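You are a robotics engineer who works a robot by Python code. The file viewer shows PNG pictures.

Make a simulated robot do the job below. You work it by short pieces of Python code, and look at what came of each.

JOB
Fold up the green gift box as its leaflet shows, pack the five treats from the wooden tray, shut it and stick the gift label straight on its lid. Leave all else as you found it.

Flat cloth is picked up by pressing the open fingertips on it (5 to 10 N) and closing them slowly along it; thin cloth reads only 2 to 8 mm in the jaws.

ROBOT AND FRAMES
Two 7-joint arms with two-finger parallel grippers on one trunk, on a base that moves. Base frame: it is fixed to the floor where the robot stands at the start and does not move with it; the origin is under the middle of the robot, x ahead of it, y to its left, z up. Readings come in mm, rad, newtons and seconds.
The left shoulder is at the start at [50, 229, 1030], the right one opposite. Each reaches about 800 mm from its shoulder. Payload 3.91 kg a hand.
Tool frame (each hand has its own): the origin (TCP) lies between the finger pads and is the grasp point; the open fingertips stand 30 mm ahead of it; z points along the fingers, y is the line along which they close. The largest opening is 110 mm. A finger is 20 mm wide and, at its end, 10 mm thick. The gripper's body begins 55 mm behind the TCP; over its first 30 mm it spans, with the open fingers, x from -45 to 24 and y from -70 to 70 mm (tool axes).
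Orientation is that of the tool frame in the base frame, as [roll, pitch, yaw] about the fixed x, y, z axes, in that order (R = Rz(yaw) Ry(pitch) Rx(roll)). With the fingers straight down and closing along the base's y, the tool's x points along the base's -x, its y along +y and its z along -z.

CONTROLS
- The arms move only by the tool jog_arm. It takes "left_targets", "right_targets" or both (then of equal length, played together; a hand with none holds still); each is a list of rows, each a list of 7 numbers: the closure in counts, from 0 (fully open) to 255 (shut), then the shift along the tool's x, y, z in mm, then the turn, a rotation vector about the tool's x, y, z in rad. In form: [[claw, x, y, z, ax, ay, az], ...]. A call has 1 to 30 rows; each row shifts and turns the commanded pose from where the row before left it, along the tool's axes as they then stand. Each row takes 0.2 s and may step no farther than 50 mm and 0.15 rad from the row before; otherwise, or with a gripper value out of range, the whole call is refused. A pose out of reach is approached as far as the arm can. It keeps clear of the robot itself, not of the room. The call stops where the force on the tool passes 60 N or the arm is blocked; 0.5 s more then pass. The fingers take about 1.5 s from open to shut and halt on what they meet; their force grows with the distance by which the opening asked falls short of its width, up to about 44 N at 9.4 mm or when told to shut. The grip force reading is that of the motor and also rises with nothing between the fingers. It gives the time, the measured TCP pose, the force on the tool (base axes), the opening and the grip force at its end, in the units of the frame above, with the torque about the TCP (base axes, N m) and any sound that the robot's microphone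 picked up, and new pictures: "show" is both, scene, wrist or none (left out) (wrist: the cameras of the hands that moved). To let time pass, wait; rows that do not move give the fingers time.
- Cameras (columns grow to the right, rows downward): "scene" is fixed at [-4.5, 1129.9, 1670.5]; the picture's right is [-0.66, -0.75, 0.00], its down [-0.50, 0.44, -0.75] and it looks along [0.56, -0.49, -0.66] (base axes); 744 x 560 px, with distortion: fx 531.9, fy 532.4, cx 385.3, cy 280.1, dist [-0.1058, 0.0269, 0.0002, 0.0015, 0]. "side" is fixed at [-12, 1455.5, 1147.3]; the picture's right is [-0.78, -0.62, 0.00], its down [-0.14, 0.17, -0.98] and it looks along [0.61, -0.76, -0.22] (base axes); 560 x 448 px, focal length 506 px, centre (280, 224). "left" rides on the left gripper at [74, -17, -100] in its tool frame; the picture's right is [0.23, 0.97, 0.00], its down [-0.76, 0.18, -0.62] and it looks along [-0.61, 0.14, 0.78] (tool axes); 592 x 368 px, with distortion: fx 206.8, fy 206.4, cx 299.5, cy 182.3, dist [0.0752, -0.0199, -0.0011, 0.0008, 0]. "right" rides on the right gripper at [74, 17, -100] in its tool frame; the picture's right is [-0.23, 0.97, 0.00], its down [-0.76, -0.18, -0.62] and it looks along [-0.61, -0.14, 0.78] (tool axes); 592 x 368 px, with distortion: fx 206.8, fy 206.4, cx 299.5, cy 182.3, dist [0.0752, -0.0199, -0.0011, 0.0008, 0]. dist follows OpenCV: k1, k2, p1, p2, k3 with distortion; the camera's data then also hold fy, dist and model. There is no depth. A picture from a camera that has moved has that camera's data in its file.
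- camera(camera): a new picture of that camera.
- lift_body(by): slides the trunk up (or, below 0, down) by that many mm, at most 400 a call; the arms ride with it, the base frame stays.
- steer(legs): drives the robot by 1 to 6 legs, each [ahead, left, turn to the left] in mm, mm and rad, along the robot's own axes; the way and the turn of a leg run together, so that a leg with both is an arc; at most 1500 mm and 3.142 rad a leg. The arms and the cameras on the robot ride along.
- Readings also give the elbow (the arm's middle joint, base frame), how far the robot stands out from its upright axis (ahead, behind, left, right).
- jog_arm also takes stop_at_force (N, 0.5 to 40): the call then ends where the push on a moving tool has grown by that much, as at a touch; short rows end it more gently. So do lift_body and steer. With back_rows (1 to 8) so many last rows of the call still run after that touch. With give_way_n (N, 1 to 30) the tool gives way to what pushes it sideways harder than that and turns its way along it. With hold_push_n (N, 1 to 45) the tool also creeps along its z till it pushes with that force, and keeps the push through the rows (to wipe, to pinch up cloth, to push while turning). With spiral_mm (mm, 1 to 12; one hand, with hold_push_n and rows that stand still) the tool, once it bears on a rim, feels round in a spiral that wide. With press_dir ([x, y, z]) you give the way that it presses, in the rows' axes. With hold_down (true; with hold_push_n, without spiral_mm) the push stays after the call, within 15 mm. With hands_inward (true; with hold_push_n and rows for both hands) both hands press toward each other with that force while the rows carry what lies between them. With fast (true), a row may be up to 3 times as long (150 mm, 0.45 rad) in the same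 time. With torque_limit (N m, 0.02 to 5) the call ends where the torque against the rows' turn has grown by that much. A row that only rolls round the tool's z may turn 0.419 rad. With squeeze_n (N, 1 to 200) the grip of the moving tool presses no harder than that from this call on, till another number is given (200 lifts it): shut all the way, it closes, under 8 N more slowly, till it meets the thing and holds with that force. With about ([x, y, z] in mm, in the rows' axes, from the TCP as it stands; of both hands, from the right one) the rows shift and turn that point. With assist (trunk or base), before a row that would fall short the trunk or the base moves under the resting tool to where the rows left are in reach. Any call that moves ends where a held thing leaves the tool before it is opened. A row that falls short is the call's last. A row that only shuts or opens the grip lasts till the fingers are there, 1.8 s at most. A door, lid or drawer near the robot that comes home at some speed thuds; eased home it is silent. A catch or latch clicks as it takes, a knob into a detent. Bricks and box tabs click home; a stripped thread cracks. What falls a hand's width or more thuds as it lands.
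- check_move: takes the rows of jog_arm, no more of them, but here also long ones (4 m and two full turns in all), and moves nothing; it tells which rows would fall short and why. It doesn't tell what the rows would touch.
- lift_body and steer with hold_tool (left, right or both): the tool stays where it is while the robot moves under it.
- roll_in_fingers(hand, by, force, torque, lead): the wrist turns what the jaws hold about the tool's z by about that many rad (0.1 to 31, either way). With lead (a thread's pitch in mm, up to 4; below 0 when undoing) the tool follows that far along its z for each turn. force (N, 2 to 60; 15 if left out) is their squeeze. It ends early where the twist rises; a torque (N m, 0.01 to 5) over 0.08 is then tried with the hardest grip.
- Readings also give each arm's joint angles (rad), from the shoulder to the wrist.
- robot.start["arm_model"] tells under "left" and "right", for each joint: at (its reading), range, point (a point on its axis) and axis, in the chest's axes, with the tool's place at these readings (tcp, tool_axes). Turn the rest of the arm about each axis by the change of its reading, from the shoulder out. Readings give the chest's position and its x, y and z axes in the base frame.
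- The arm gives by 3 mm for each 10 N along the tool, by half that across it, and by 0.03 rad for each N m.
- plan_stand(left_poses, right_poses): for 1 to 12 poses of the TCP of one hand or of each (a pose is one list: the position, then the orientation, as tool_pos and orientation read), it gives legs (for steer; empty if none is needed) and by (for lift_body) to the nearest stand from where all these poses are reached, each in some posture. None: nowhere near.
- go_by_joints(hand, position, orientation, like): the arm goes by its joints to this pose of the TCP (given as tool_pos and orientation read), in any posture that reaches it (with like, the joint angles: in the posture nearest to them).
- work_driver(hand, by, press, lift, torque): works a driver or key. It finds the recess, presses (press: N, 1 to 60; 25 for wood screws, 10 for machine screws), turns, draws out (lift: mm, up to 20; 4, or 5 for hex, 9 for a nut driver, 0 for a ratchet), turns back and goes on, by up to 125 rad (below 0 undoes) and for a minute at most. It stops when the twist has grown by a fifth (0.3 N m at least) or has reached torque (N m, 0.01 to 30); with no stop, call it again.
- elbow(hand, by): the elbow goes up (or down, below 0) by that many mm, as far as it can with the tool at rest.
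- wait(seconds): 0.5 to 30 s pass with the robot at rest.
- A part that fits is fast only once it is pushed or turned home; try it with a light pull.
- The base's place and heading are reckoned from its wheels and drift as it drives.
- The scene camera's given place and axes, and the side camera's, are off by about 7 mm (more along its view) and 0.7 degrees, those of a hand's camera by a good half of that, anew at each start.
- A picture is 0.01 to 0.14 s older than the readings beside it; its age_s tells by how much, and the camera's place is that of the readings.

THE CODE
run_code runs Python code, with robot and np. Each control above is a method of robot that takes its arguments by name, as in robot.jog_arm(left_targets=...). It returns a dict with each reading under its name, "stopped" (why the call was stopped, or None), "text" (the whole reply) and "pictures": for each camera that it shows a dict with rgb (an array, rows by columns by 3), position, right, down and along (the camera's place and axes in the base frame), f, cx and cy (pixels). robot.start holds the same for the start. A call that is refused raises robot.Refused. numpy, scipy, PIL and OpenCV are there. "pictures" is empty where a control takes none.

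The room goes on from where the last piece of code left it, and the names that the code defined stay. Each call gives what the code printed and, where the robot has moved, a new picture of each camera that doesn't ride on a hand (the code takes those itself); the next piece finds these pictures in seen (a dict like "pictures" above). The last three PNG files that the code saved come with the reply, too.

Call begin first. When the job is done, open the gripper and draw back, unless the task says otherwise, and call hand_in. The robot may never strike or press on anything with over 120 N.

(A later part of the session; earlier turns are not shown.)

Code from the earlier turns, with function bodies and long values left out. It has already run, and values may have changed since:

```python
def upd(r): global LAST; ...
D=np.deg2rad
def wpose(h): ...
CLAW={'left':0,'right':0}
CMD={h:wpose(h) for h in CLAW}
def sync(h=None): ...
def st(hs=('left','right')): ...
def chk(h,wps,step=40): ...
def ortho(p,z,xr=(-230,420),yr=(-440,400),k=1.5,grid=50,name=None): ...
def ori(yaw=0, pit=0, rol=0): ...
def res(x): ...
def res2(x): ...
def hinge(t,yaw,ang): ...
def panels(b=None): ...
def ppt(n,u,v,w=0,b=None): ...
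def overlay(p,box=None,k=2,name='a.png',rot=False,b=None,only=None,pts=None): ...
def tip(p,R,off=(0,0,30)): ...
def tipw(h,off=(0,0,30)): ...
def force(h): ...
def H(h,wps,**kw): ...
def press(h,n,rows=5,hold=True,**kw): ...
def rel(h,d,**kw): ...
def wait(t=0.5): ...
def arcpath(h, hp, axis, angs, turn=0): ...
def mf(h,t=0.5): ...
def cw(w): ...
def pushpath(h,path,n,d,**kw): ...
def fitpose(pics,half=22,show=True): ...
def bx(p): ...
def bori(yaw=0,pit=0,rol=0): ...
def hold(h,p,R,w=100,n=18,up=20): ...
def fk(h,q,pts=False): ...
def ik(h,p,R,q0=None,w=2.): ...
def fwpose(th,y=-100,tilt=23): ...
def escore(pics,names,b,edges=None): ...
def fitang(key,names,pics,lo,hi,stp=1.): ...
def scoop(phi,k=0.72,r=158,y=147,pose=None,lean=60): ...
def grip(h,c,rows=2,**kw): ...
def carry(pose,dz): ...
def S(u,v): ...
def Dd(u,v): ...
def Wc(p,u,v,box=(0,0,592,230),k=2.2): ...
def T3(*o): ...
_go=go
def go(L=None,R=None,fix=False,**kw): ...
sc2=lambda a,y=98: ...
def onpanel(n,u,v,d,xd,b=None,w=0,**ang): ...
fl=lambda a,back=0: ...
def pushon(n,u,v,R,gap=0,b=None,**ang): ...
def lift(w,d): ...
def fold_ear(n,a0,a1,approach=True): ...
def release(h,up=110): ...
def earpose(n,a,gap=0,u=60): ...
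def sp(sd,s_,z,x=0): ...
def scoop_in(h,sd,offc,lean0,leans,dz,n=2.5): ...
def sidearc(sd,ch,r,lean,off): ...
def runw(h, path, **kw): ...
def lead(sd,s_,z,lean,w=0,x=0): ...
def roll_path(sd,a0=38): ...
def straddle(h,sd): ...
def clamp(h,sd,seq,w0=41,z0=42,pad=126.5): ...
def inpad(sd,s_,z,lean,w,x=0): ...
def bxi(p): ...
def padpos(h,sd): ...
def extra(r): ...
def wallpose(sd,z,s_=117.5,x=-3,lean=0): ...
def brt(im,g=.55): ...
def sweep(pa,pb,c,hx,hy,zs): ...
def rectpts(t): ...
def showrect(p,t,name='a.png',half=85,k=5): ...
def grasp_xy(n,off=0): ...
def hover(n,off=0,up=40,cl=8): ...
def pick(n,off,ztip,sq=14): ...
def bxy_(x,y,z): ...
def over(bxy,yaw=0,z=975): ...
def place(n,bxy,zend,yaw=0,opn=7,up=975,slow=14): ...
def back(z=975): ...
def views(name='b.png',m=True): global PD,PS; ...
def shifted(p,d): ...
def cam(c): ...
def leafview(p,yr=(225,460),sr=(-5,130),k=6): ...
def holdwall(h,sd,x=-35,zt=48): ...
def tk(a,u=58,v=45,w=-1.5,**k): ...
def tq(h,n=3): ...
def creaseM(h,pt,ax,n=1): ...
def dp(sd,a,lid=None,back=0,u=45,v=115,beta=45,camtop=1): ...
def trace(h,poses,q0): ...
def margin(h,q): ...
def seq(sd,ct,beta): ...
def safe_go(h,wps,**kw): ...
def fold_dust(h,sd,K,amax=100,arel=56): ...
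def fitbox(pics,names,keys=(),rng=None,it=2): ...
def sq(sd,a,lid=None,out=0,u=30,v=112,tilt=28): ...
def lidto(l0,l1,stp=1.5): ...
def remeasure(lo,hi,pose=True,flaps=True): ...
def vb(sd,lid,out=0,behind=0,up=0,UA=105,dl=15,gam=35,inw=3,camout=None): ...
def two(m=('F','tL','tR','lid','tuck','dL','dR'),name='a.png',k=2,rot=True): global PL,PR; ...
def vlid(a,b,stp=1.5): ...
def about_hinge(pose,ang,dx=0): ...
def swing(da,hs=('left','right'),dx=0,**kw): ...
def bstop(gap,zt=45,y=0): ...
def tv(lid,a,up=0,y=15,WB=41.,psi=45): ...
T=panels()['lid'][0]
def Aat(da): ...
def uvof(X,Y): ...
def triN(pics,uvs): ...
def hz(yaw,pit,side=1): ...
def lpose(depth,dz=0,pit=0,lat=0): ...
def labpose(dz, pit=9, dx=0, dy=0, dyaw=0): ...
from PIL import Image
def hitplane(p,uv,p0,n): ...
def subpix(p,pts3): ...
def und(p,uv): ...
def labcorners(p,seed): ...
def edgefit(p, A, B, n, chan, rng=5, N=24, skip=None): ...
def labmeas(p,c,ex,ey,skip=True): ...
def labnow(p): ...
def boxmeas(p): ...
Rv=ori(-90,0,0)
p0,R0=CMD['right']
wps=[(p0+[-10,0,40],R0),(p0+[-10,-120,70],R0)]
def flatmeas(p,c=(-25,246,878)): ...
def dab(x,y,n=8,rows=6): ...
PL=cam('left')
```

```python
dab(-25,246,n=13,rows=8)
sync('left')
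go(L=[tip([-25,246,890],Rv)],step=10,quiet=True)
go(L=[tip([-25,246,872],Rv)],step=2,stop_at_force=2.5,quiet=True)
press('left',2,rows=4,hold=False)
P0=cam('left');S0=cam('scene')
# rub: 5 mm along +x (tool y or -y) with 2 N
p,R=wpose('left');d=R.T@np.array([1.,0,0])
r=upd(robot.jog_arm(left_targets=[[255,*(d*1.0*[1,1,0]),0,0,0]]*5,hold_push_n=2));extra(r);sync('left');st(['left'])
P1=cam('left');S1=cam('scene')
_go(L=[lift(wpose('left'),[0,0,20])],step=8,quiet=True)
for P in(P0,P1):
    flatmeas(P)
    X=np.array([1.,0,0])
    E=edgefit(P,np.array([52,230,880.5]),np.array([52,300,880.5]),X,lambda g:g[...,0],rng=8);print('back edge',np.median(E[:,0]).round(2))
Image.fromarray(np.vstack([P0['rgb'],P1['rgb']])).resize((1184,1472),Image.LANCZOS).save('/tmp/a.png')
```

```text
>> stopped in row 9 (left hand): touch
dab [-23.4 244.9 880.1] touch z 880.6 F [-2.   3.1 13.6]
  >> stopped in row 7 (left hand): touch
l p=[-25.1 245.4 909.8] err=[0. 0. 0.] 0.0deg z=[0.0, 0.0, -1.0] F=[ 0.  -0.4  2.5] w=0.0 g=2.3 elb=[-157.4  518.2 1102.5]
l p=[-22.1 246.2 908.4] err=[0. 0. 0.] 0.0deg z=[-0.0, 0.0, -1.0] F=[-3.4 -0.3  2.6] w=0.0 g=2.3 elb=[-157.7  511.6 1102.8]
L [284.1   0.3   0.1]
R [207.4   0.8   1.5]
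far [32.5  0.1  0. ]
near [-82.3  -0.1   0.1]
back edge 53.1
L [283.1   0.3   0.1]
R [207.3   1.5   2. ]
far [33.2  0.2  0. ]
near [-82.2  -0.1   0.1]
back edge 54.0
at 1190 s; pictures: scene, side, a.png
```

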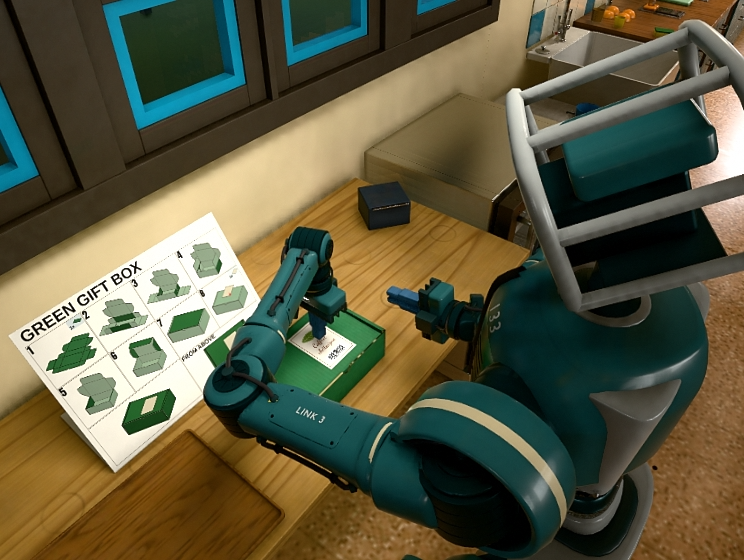

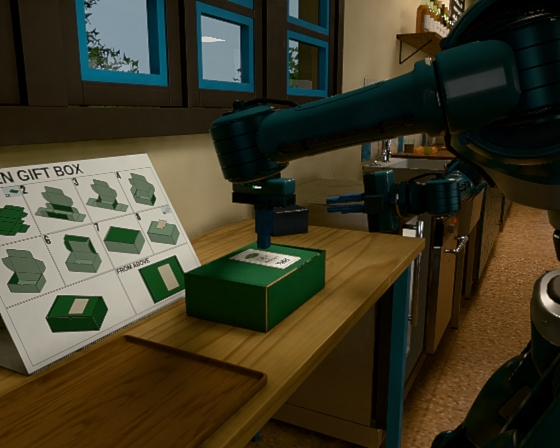

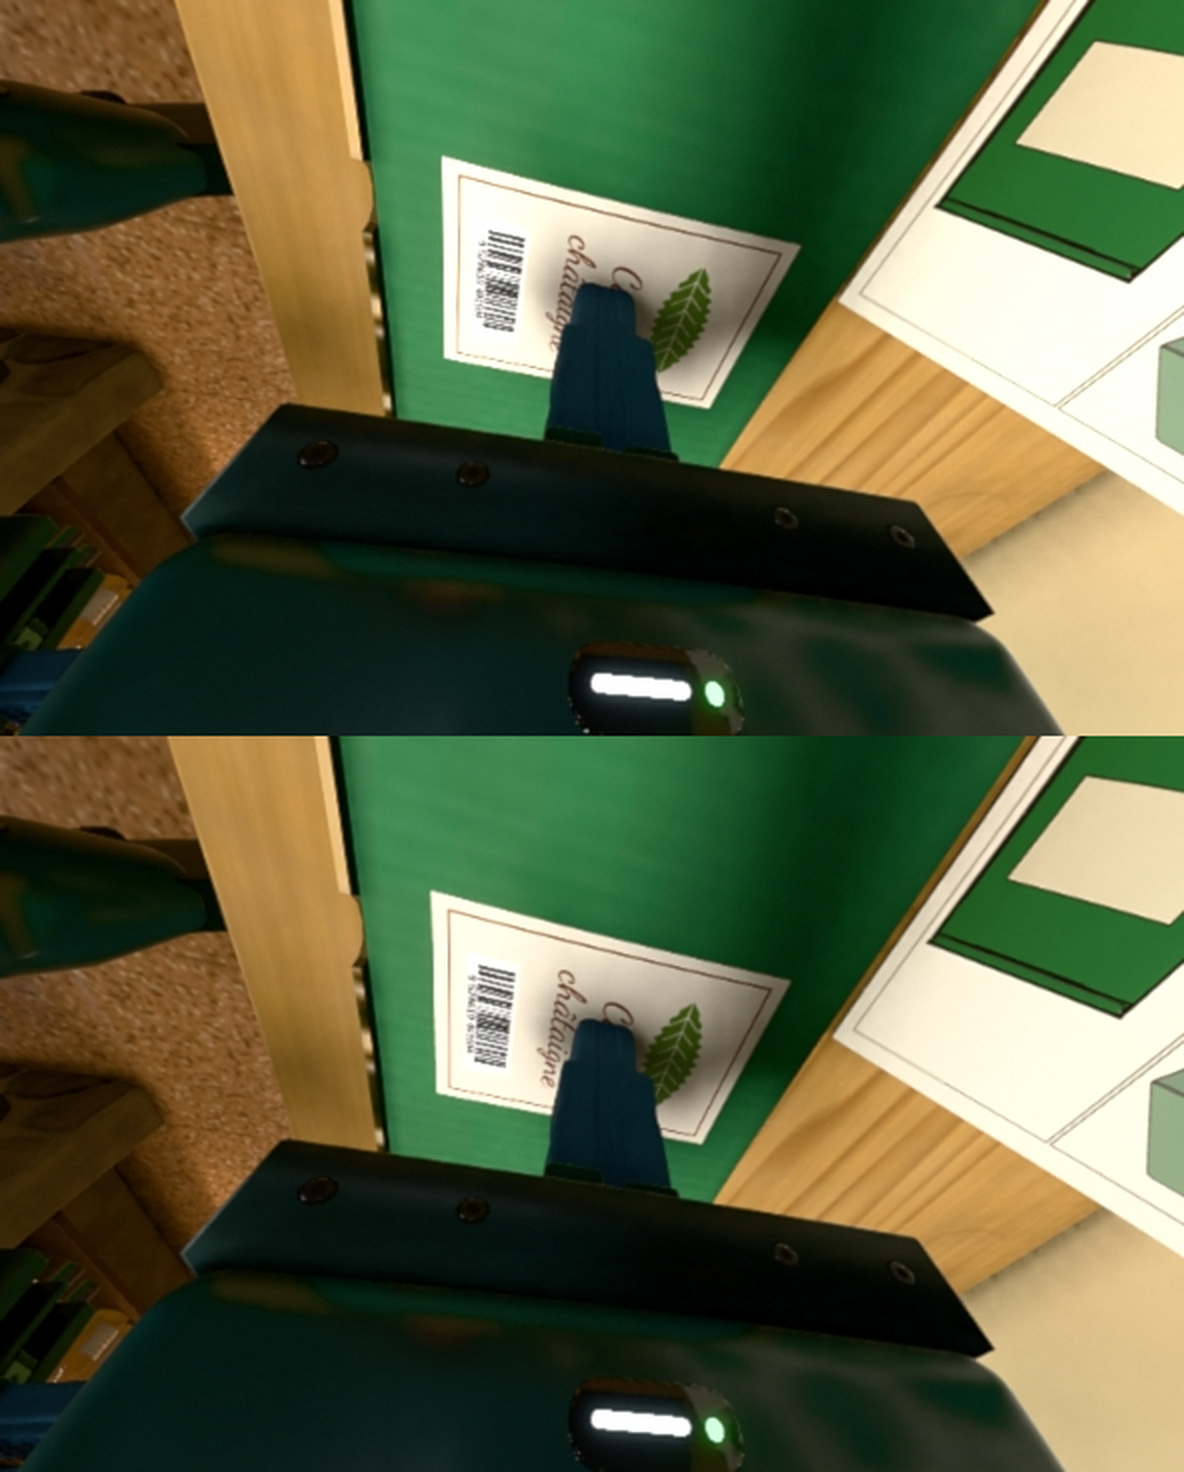

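```python
sync('left')
go(L=[tip([-25,246,950],Rv)],step=25)
go(L=[(np.array([-24,235,1035.]),ori(-90,-25,0))],cl=0,step=25)
grip('left',0,rows=8)
PL=cam('left')
flatmeas(PL);boxmeas(PL)
X=np.array([1.,0,0]);Y=np.array([0,1.,0])
E=edgefit(PL,np.array([-90,143,880.5]),np.array([45,143,880.5]),Y,lambda g:g[...,0]);k=np.polyfit(E[:,0]+24,E[:,1],1);print('right',k[1].round(2),np.degrees(k[0]).round(2),np.std(np.polyval(k,E[:,0]+24)-E[:,1]).round(2))
Image.fromarray(PL['rgb']).resize((1776,1104),Image.LANCZOS).save('/tmp/a.png')
Image.fromarray(ortho(PL,879,(-130,90),(120,410),k=4,grid=20)).save('/tmp/b.png')
```

```text
l p=[-24.8 245.3 980.7] err=[ 0.2 -0.7  0.7] 0.1deg z=[0.0, -0.0, -1.0] F=[-0.3 -0.4  0.9] w=0.0 g=2.3 elb=[-149.7  520.5 1133.6]
l p=[ -24.9  235.  1036. ] err=[-0.9 -0.   1. ] 0.2deg z=[0.0, 0.43, -0.9] F=[-0.2  0.  -0.1] w=99.3 g=1.2 elb=[-151.   424.1 1218. ]
l p=[ -24.8  234.9 1035.6] err=[-0.8 -0.1  0.6] 0.1deg z=[0.0, 0.42, -0.91] F=[ 0.4 -0.8  0.5] w=110.4 g=0.1 elb=[-150.9  424.4 1218.1]
L [285.7   0.1   0.1]
R [209.    0.2   0.1]
far [32.7  0.1  0.1]
near [-81.9   0.1   0.2]
back 53.6 -0.13 0.17
left 391.69 0.12 0.52
front inner -102.36 -0.1 0.1
right 143.94 -0.04 0.17
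at 1194 s; pictures: scene, side, a.png, b.png
```

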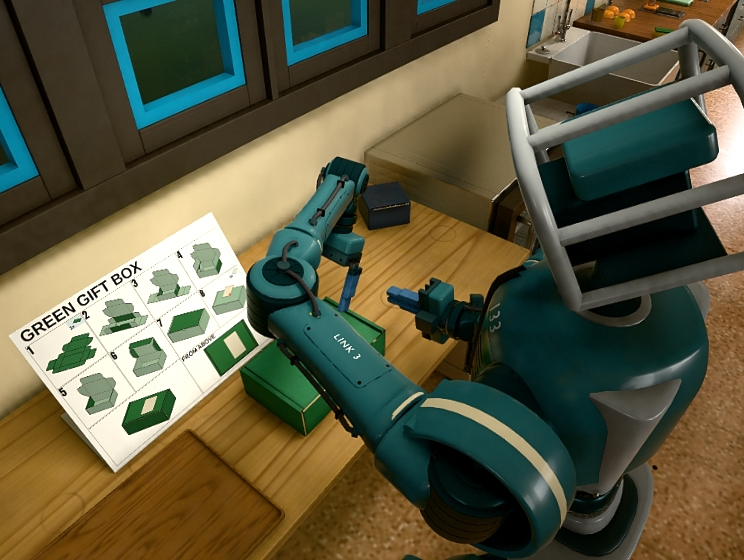

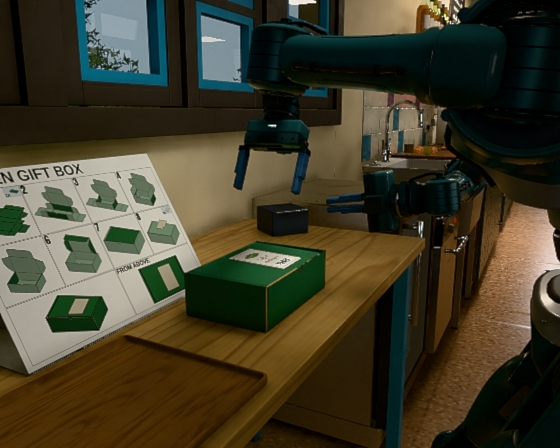

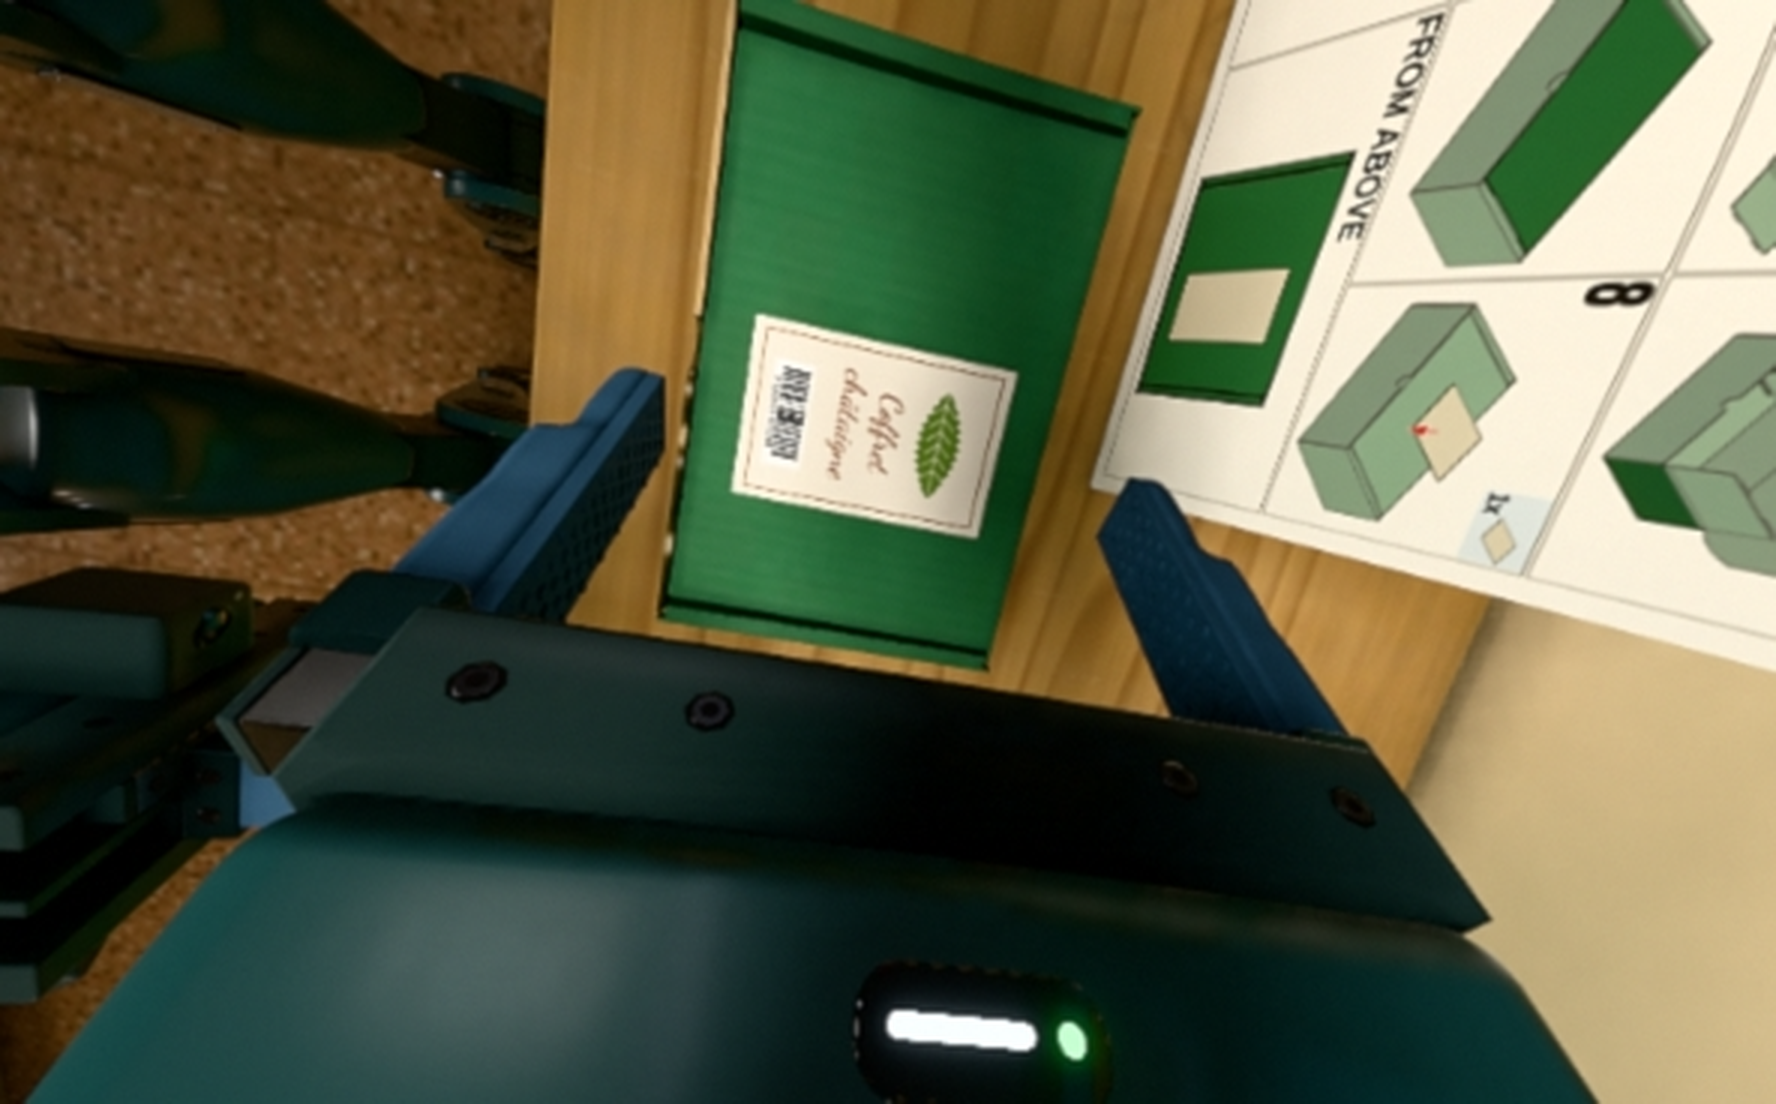

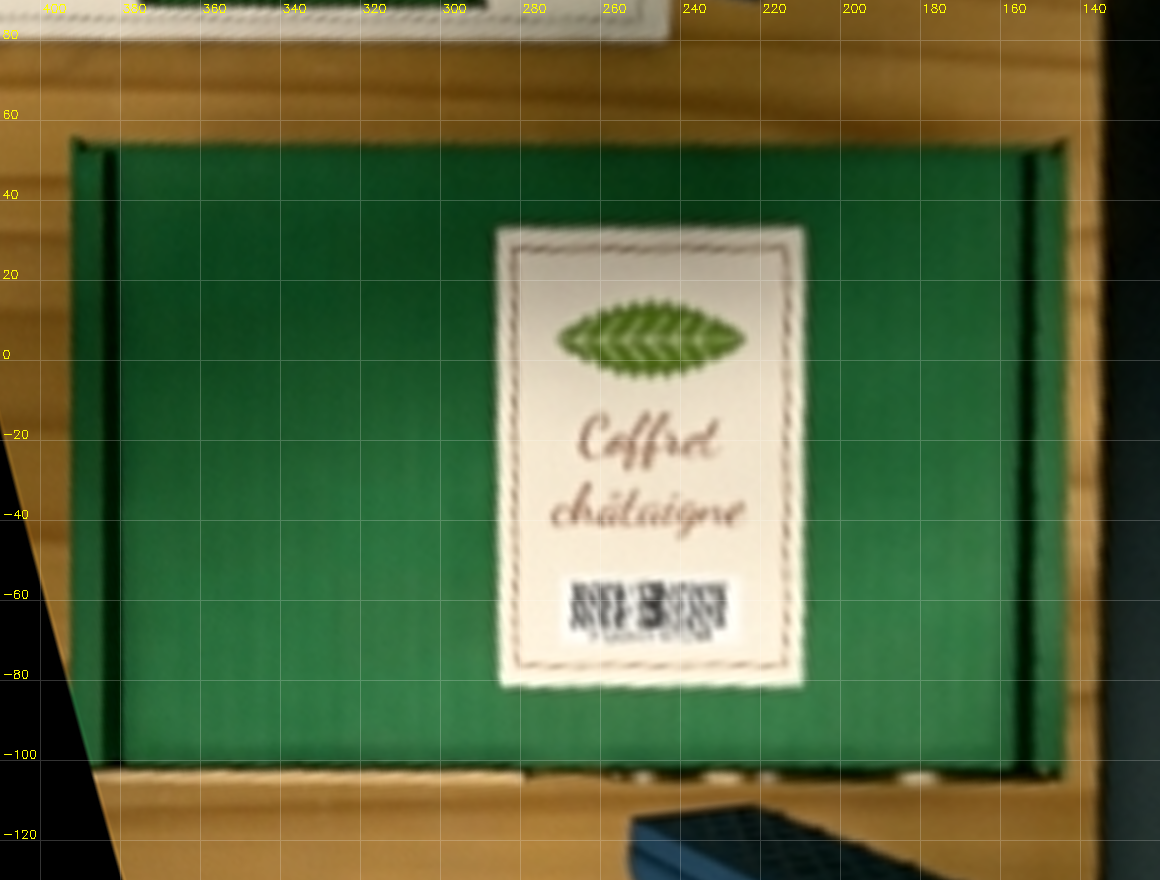

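```python
sync('left');sync('right')
wl=[(np.array([-60,330,1060.]),ori(-90,-10,0)),(np.array([-130,470,1060.]),ori(-90,0,0))]
pR,RR=CMD['right']
wr=[(pR+[0,-60,20],RR),(pR+[-10,-130,30],RR)]
print(chk('left',wl)['text'],chk('right',wr)['text'])
go(L=wl,R=wr,cl=0,cr=0,step=25)
grip('right',0,rows=6)
r=robot.steer(legs=[[-130,0,0]]);print(r['text'][:600]);upd(r)
r=robot.wait(seconds=5);upd(r);extra(r);st()
S=cam('scene');T=cam('side')
Image.fromarray(np.hstack([robot.start['pictures']['scene']['rgb'],S['rgb']])).save('/tmp/a.png')
Image.fromarray(np.hstack([robot.start['pictures']['side']['rgb'],T['rgb']])).resize((1680,672),Image.LANCZOS).save('/tmp/b.png')
```

```text
left every row is in reach
right right hand would fall short: row 1, 2 (row 1: joint 4 at its end (1 is at the shoulder); short by 12.0 mm and 0.0 rad; the last pose is in reach with the trunk moved by 50.0 mm; with assist the robot looks for a place from which the rows are in reach)
every row is in reach right hand would fall short: row 1, 2 (row 1: joint 4 at its end (1 is at the shoulder); short by 12.0 mm and 0.0 rad; the last pose is in reach with the trunk moved by 50.0 mm; with assist the robot looks for a place from which the rows are in reach)
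  >> right hand out of reach, approached as far as the arm can: row 5 (row 5: joint 4 at its end (1 is at the shoulder); short by 14.0 mm and 0.0 rad)
l p=[ -59.5  329.9 1060.5] err=[0. 0. 0.] 0.0deg z=[0.0, 0.17, -0.99] F=[ 0.4  0.1 -0.8] w=110.4 g=0.0 elb=[-164.1  579.2 1253.7]
r p=[-130.6   80.6  988.5] err=[0. 0. 0.] 0.0deg z=[0.99, -0.0, -0.15] F=[-0.  -0.1  0.4] w=110.1 g=0.1 elb=[-343.3 -217.1 1037.6]
Traceback (most recent call last):
  File "code171", line 6, in <module>
    go(L=wl,R=wr,cl=0,cr=0,step=25)
    ~~^^^^^^^^^^^^^^^^^^^^^^^^^^^^^
  File "code40", line 8, in go
    r=_go(L=L,R=R,**kw)
  File "code12", line 38, in go
    return run(path,**kw)
  File "code12", line 21, in run
    st(list(path)); raise Short(r['stopped'] or 'reach')
                    ^^^^^^^^^^^^^^^^^^^^^^^^^^^^^^^^^^^^
Short: reach
at 1196 s; pictures: scene, side
```

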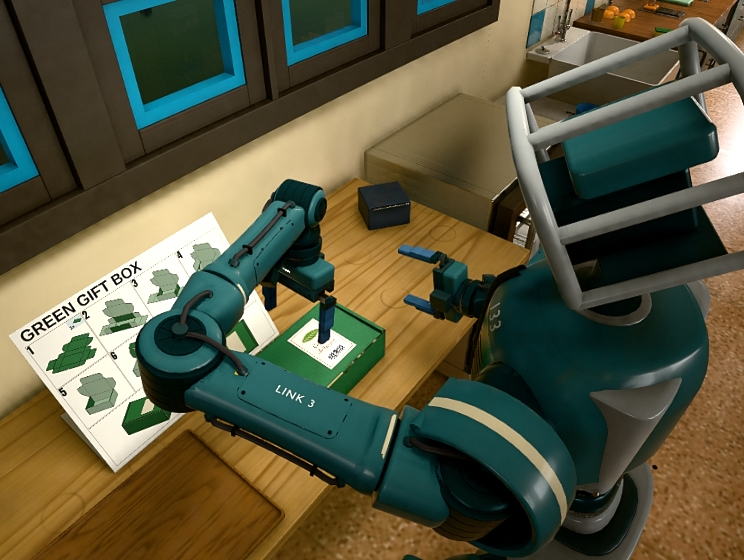

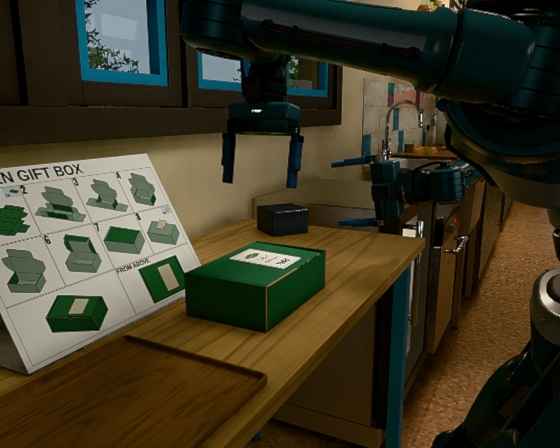

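```python
sync('left');sync('right')
go(L=[(np.array([-110,470,1060.]),ori(-90,0,0))],step=25)
r=robot.steer(legs=[[-150,0,0]]);print(r['stopped']);upd(r)
r=robot.wait(seconds=5);upd(r);extra(r);st()
S=cam('scene');T=cam('side')
Image.fromarray(np.hstack([robot.start['pictures']['scene']['rgb'],S['rgb']])).save('/tmp/a.png')
Image.fromarray(np.hstack([robot.start['pictures']['side']['rgb'],T['rgb']])).resize((1680,672),Image.LANCZOS).save('/tmp/b.png')
```

```text
l p=[-112.   469.8 1061.3] err=[-2.  -0.2  1.3] 0.4deg z=[-0.0, 0.0, -1.0] F=[-0.  -0.1 -0.5] w=110.4 g=0.0 elb=[-261.8  728.9 1227.8]
None
l p=[-265.7  472.9 1060.9] err=[-155.7    2.9    0.9] 0.5deg z=[0.0, 0.01, -1.0] F=[-0.1  0.5  0.1] w=110.4 g=0.0 elb=[-416.1  731.4 1229.3]
r p=[-283.4   84.2  989.6] err=[-152.8    3.6    1.1] 0.3deg z=[0.99, 0.0, -0.15] F=[0.1 0.5 1.8] w=110.1 g=0.0 elb=[-497.4 -215.1 1035.9]
at 1205 s; pictures: scene, side, a.png, b.png
```

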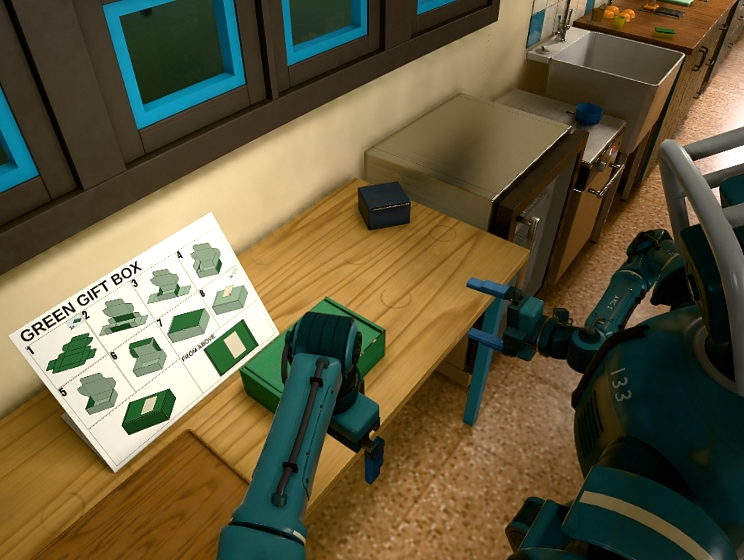

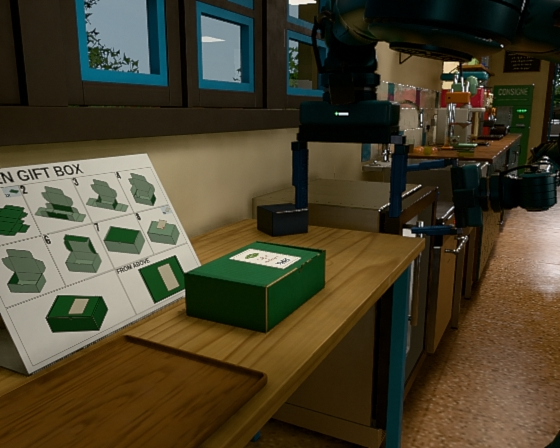

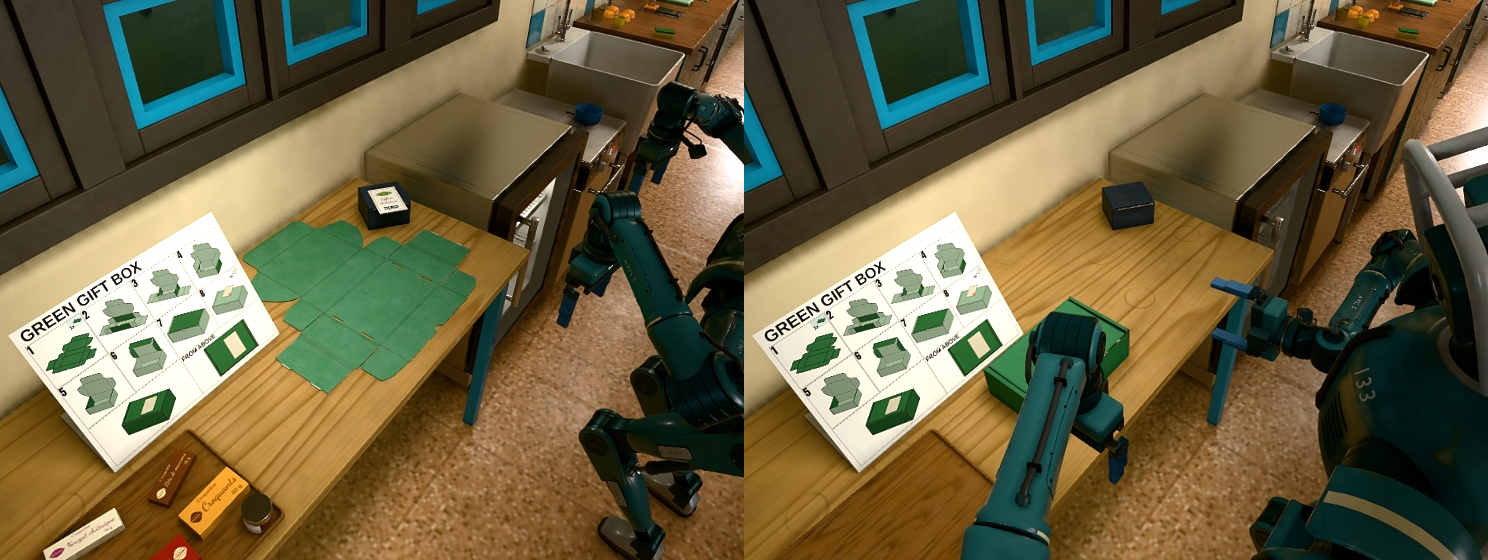

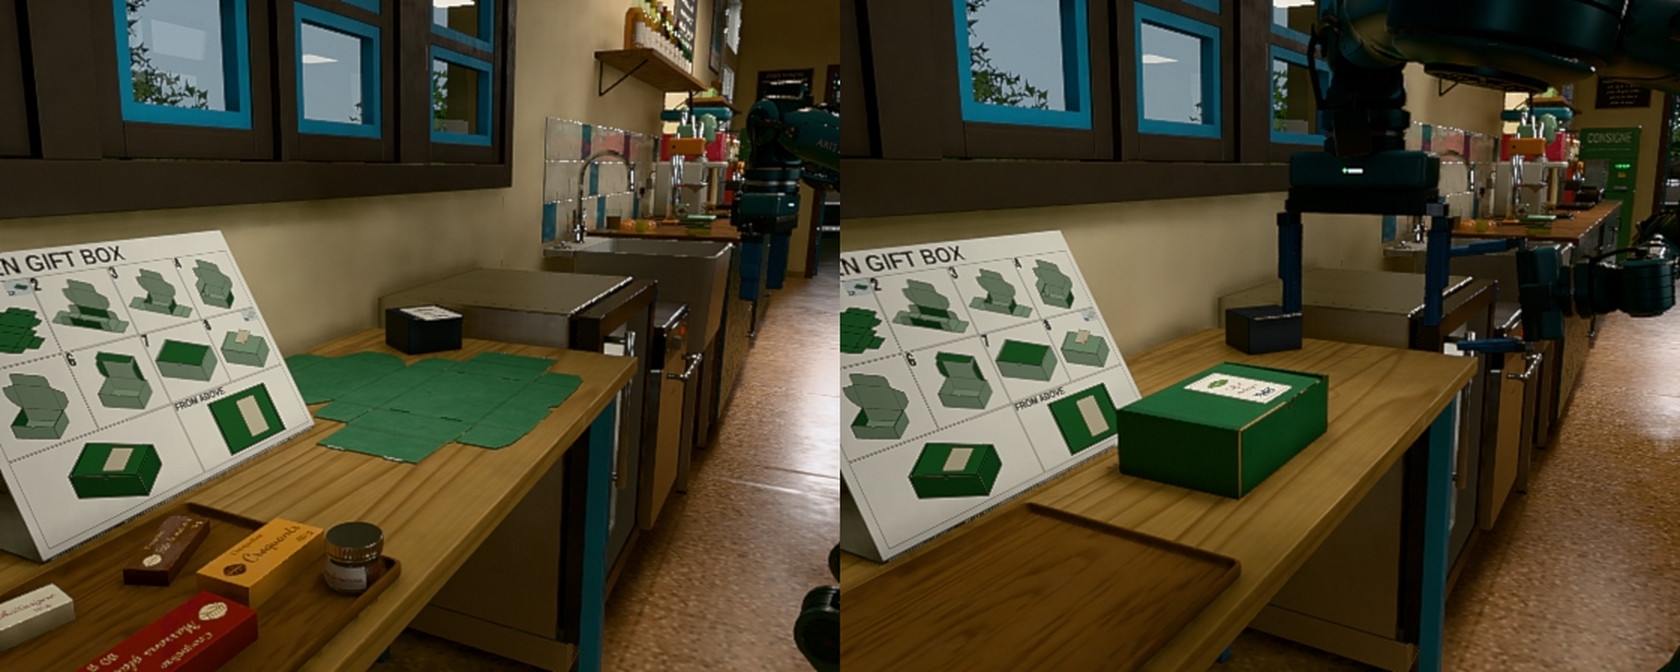

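Request:
hand_in()

```text
Handed in.
```

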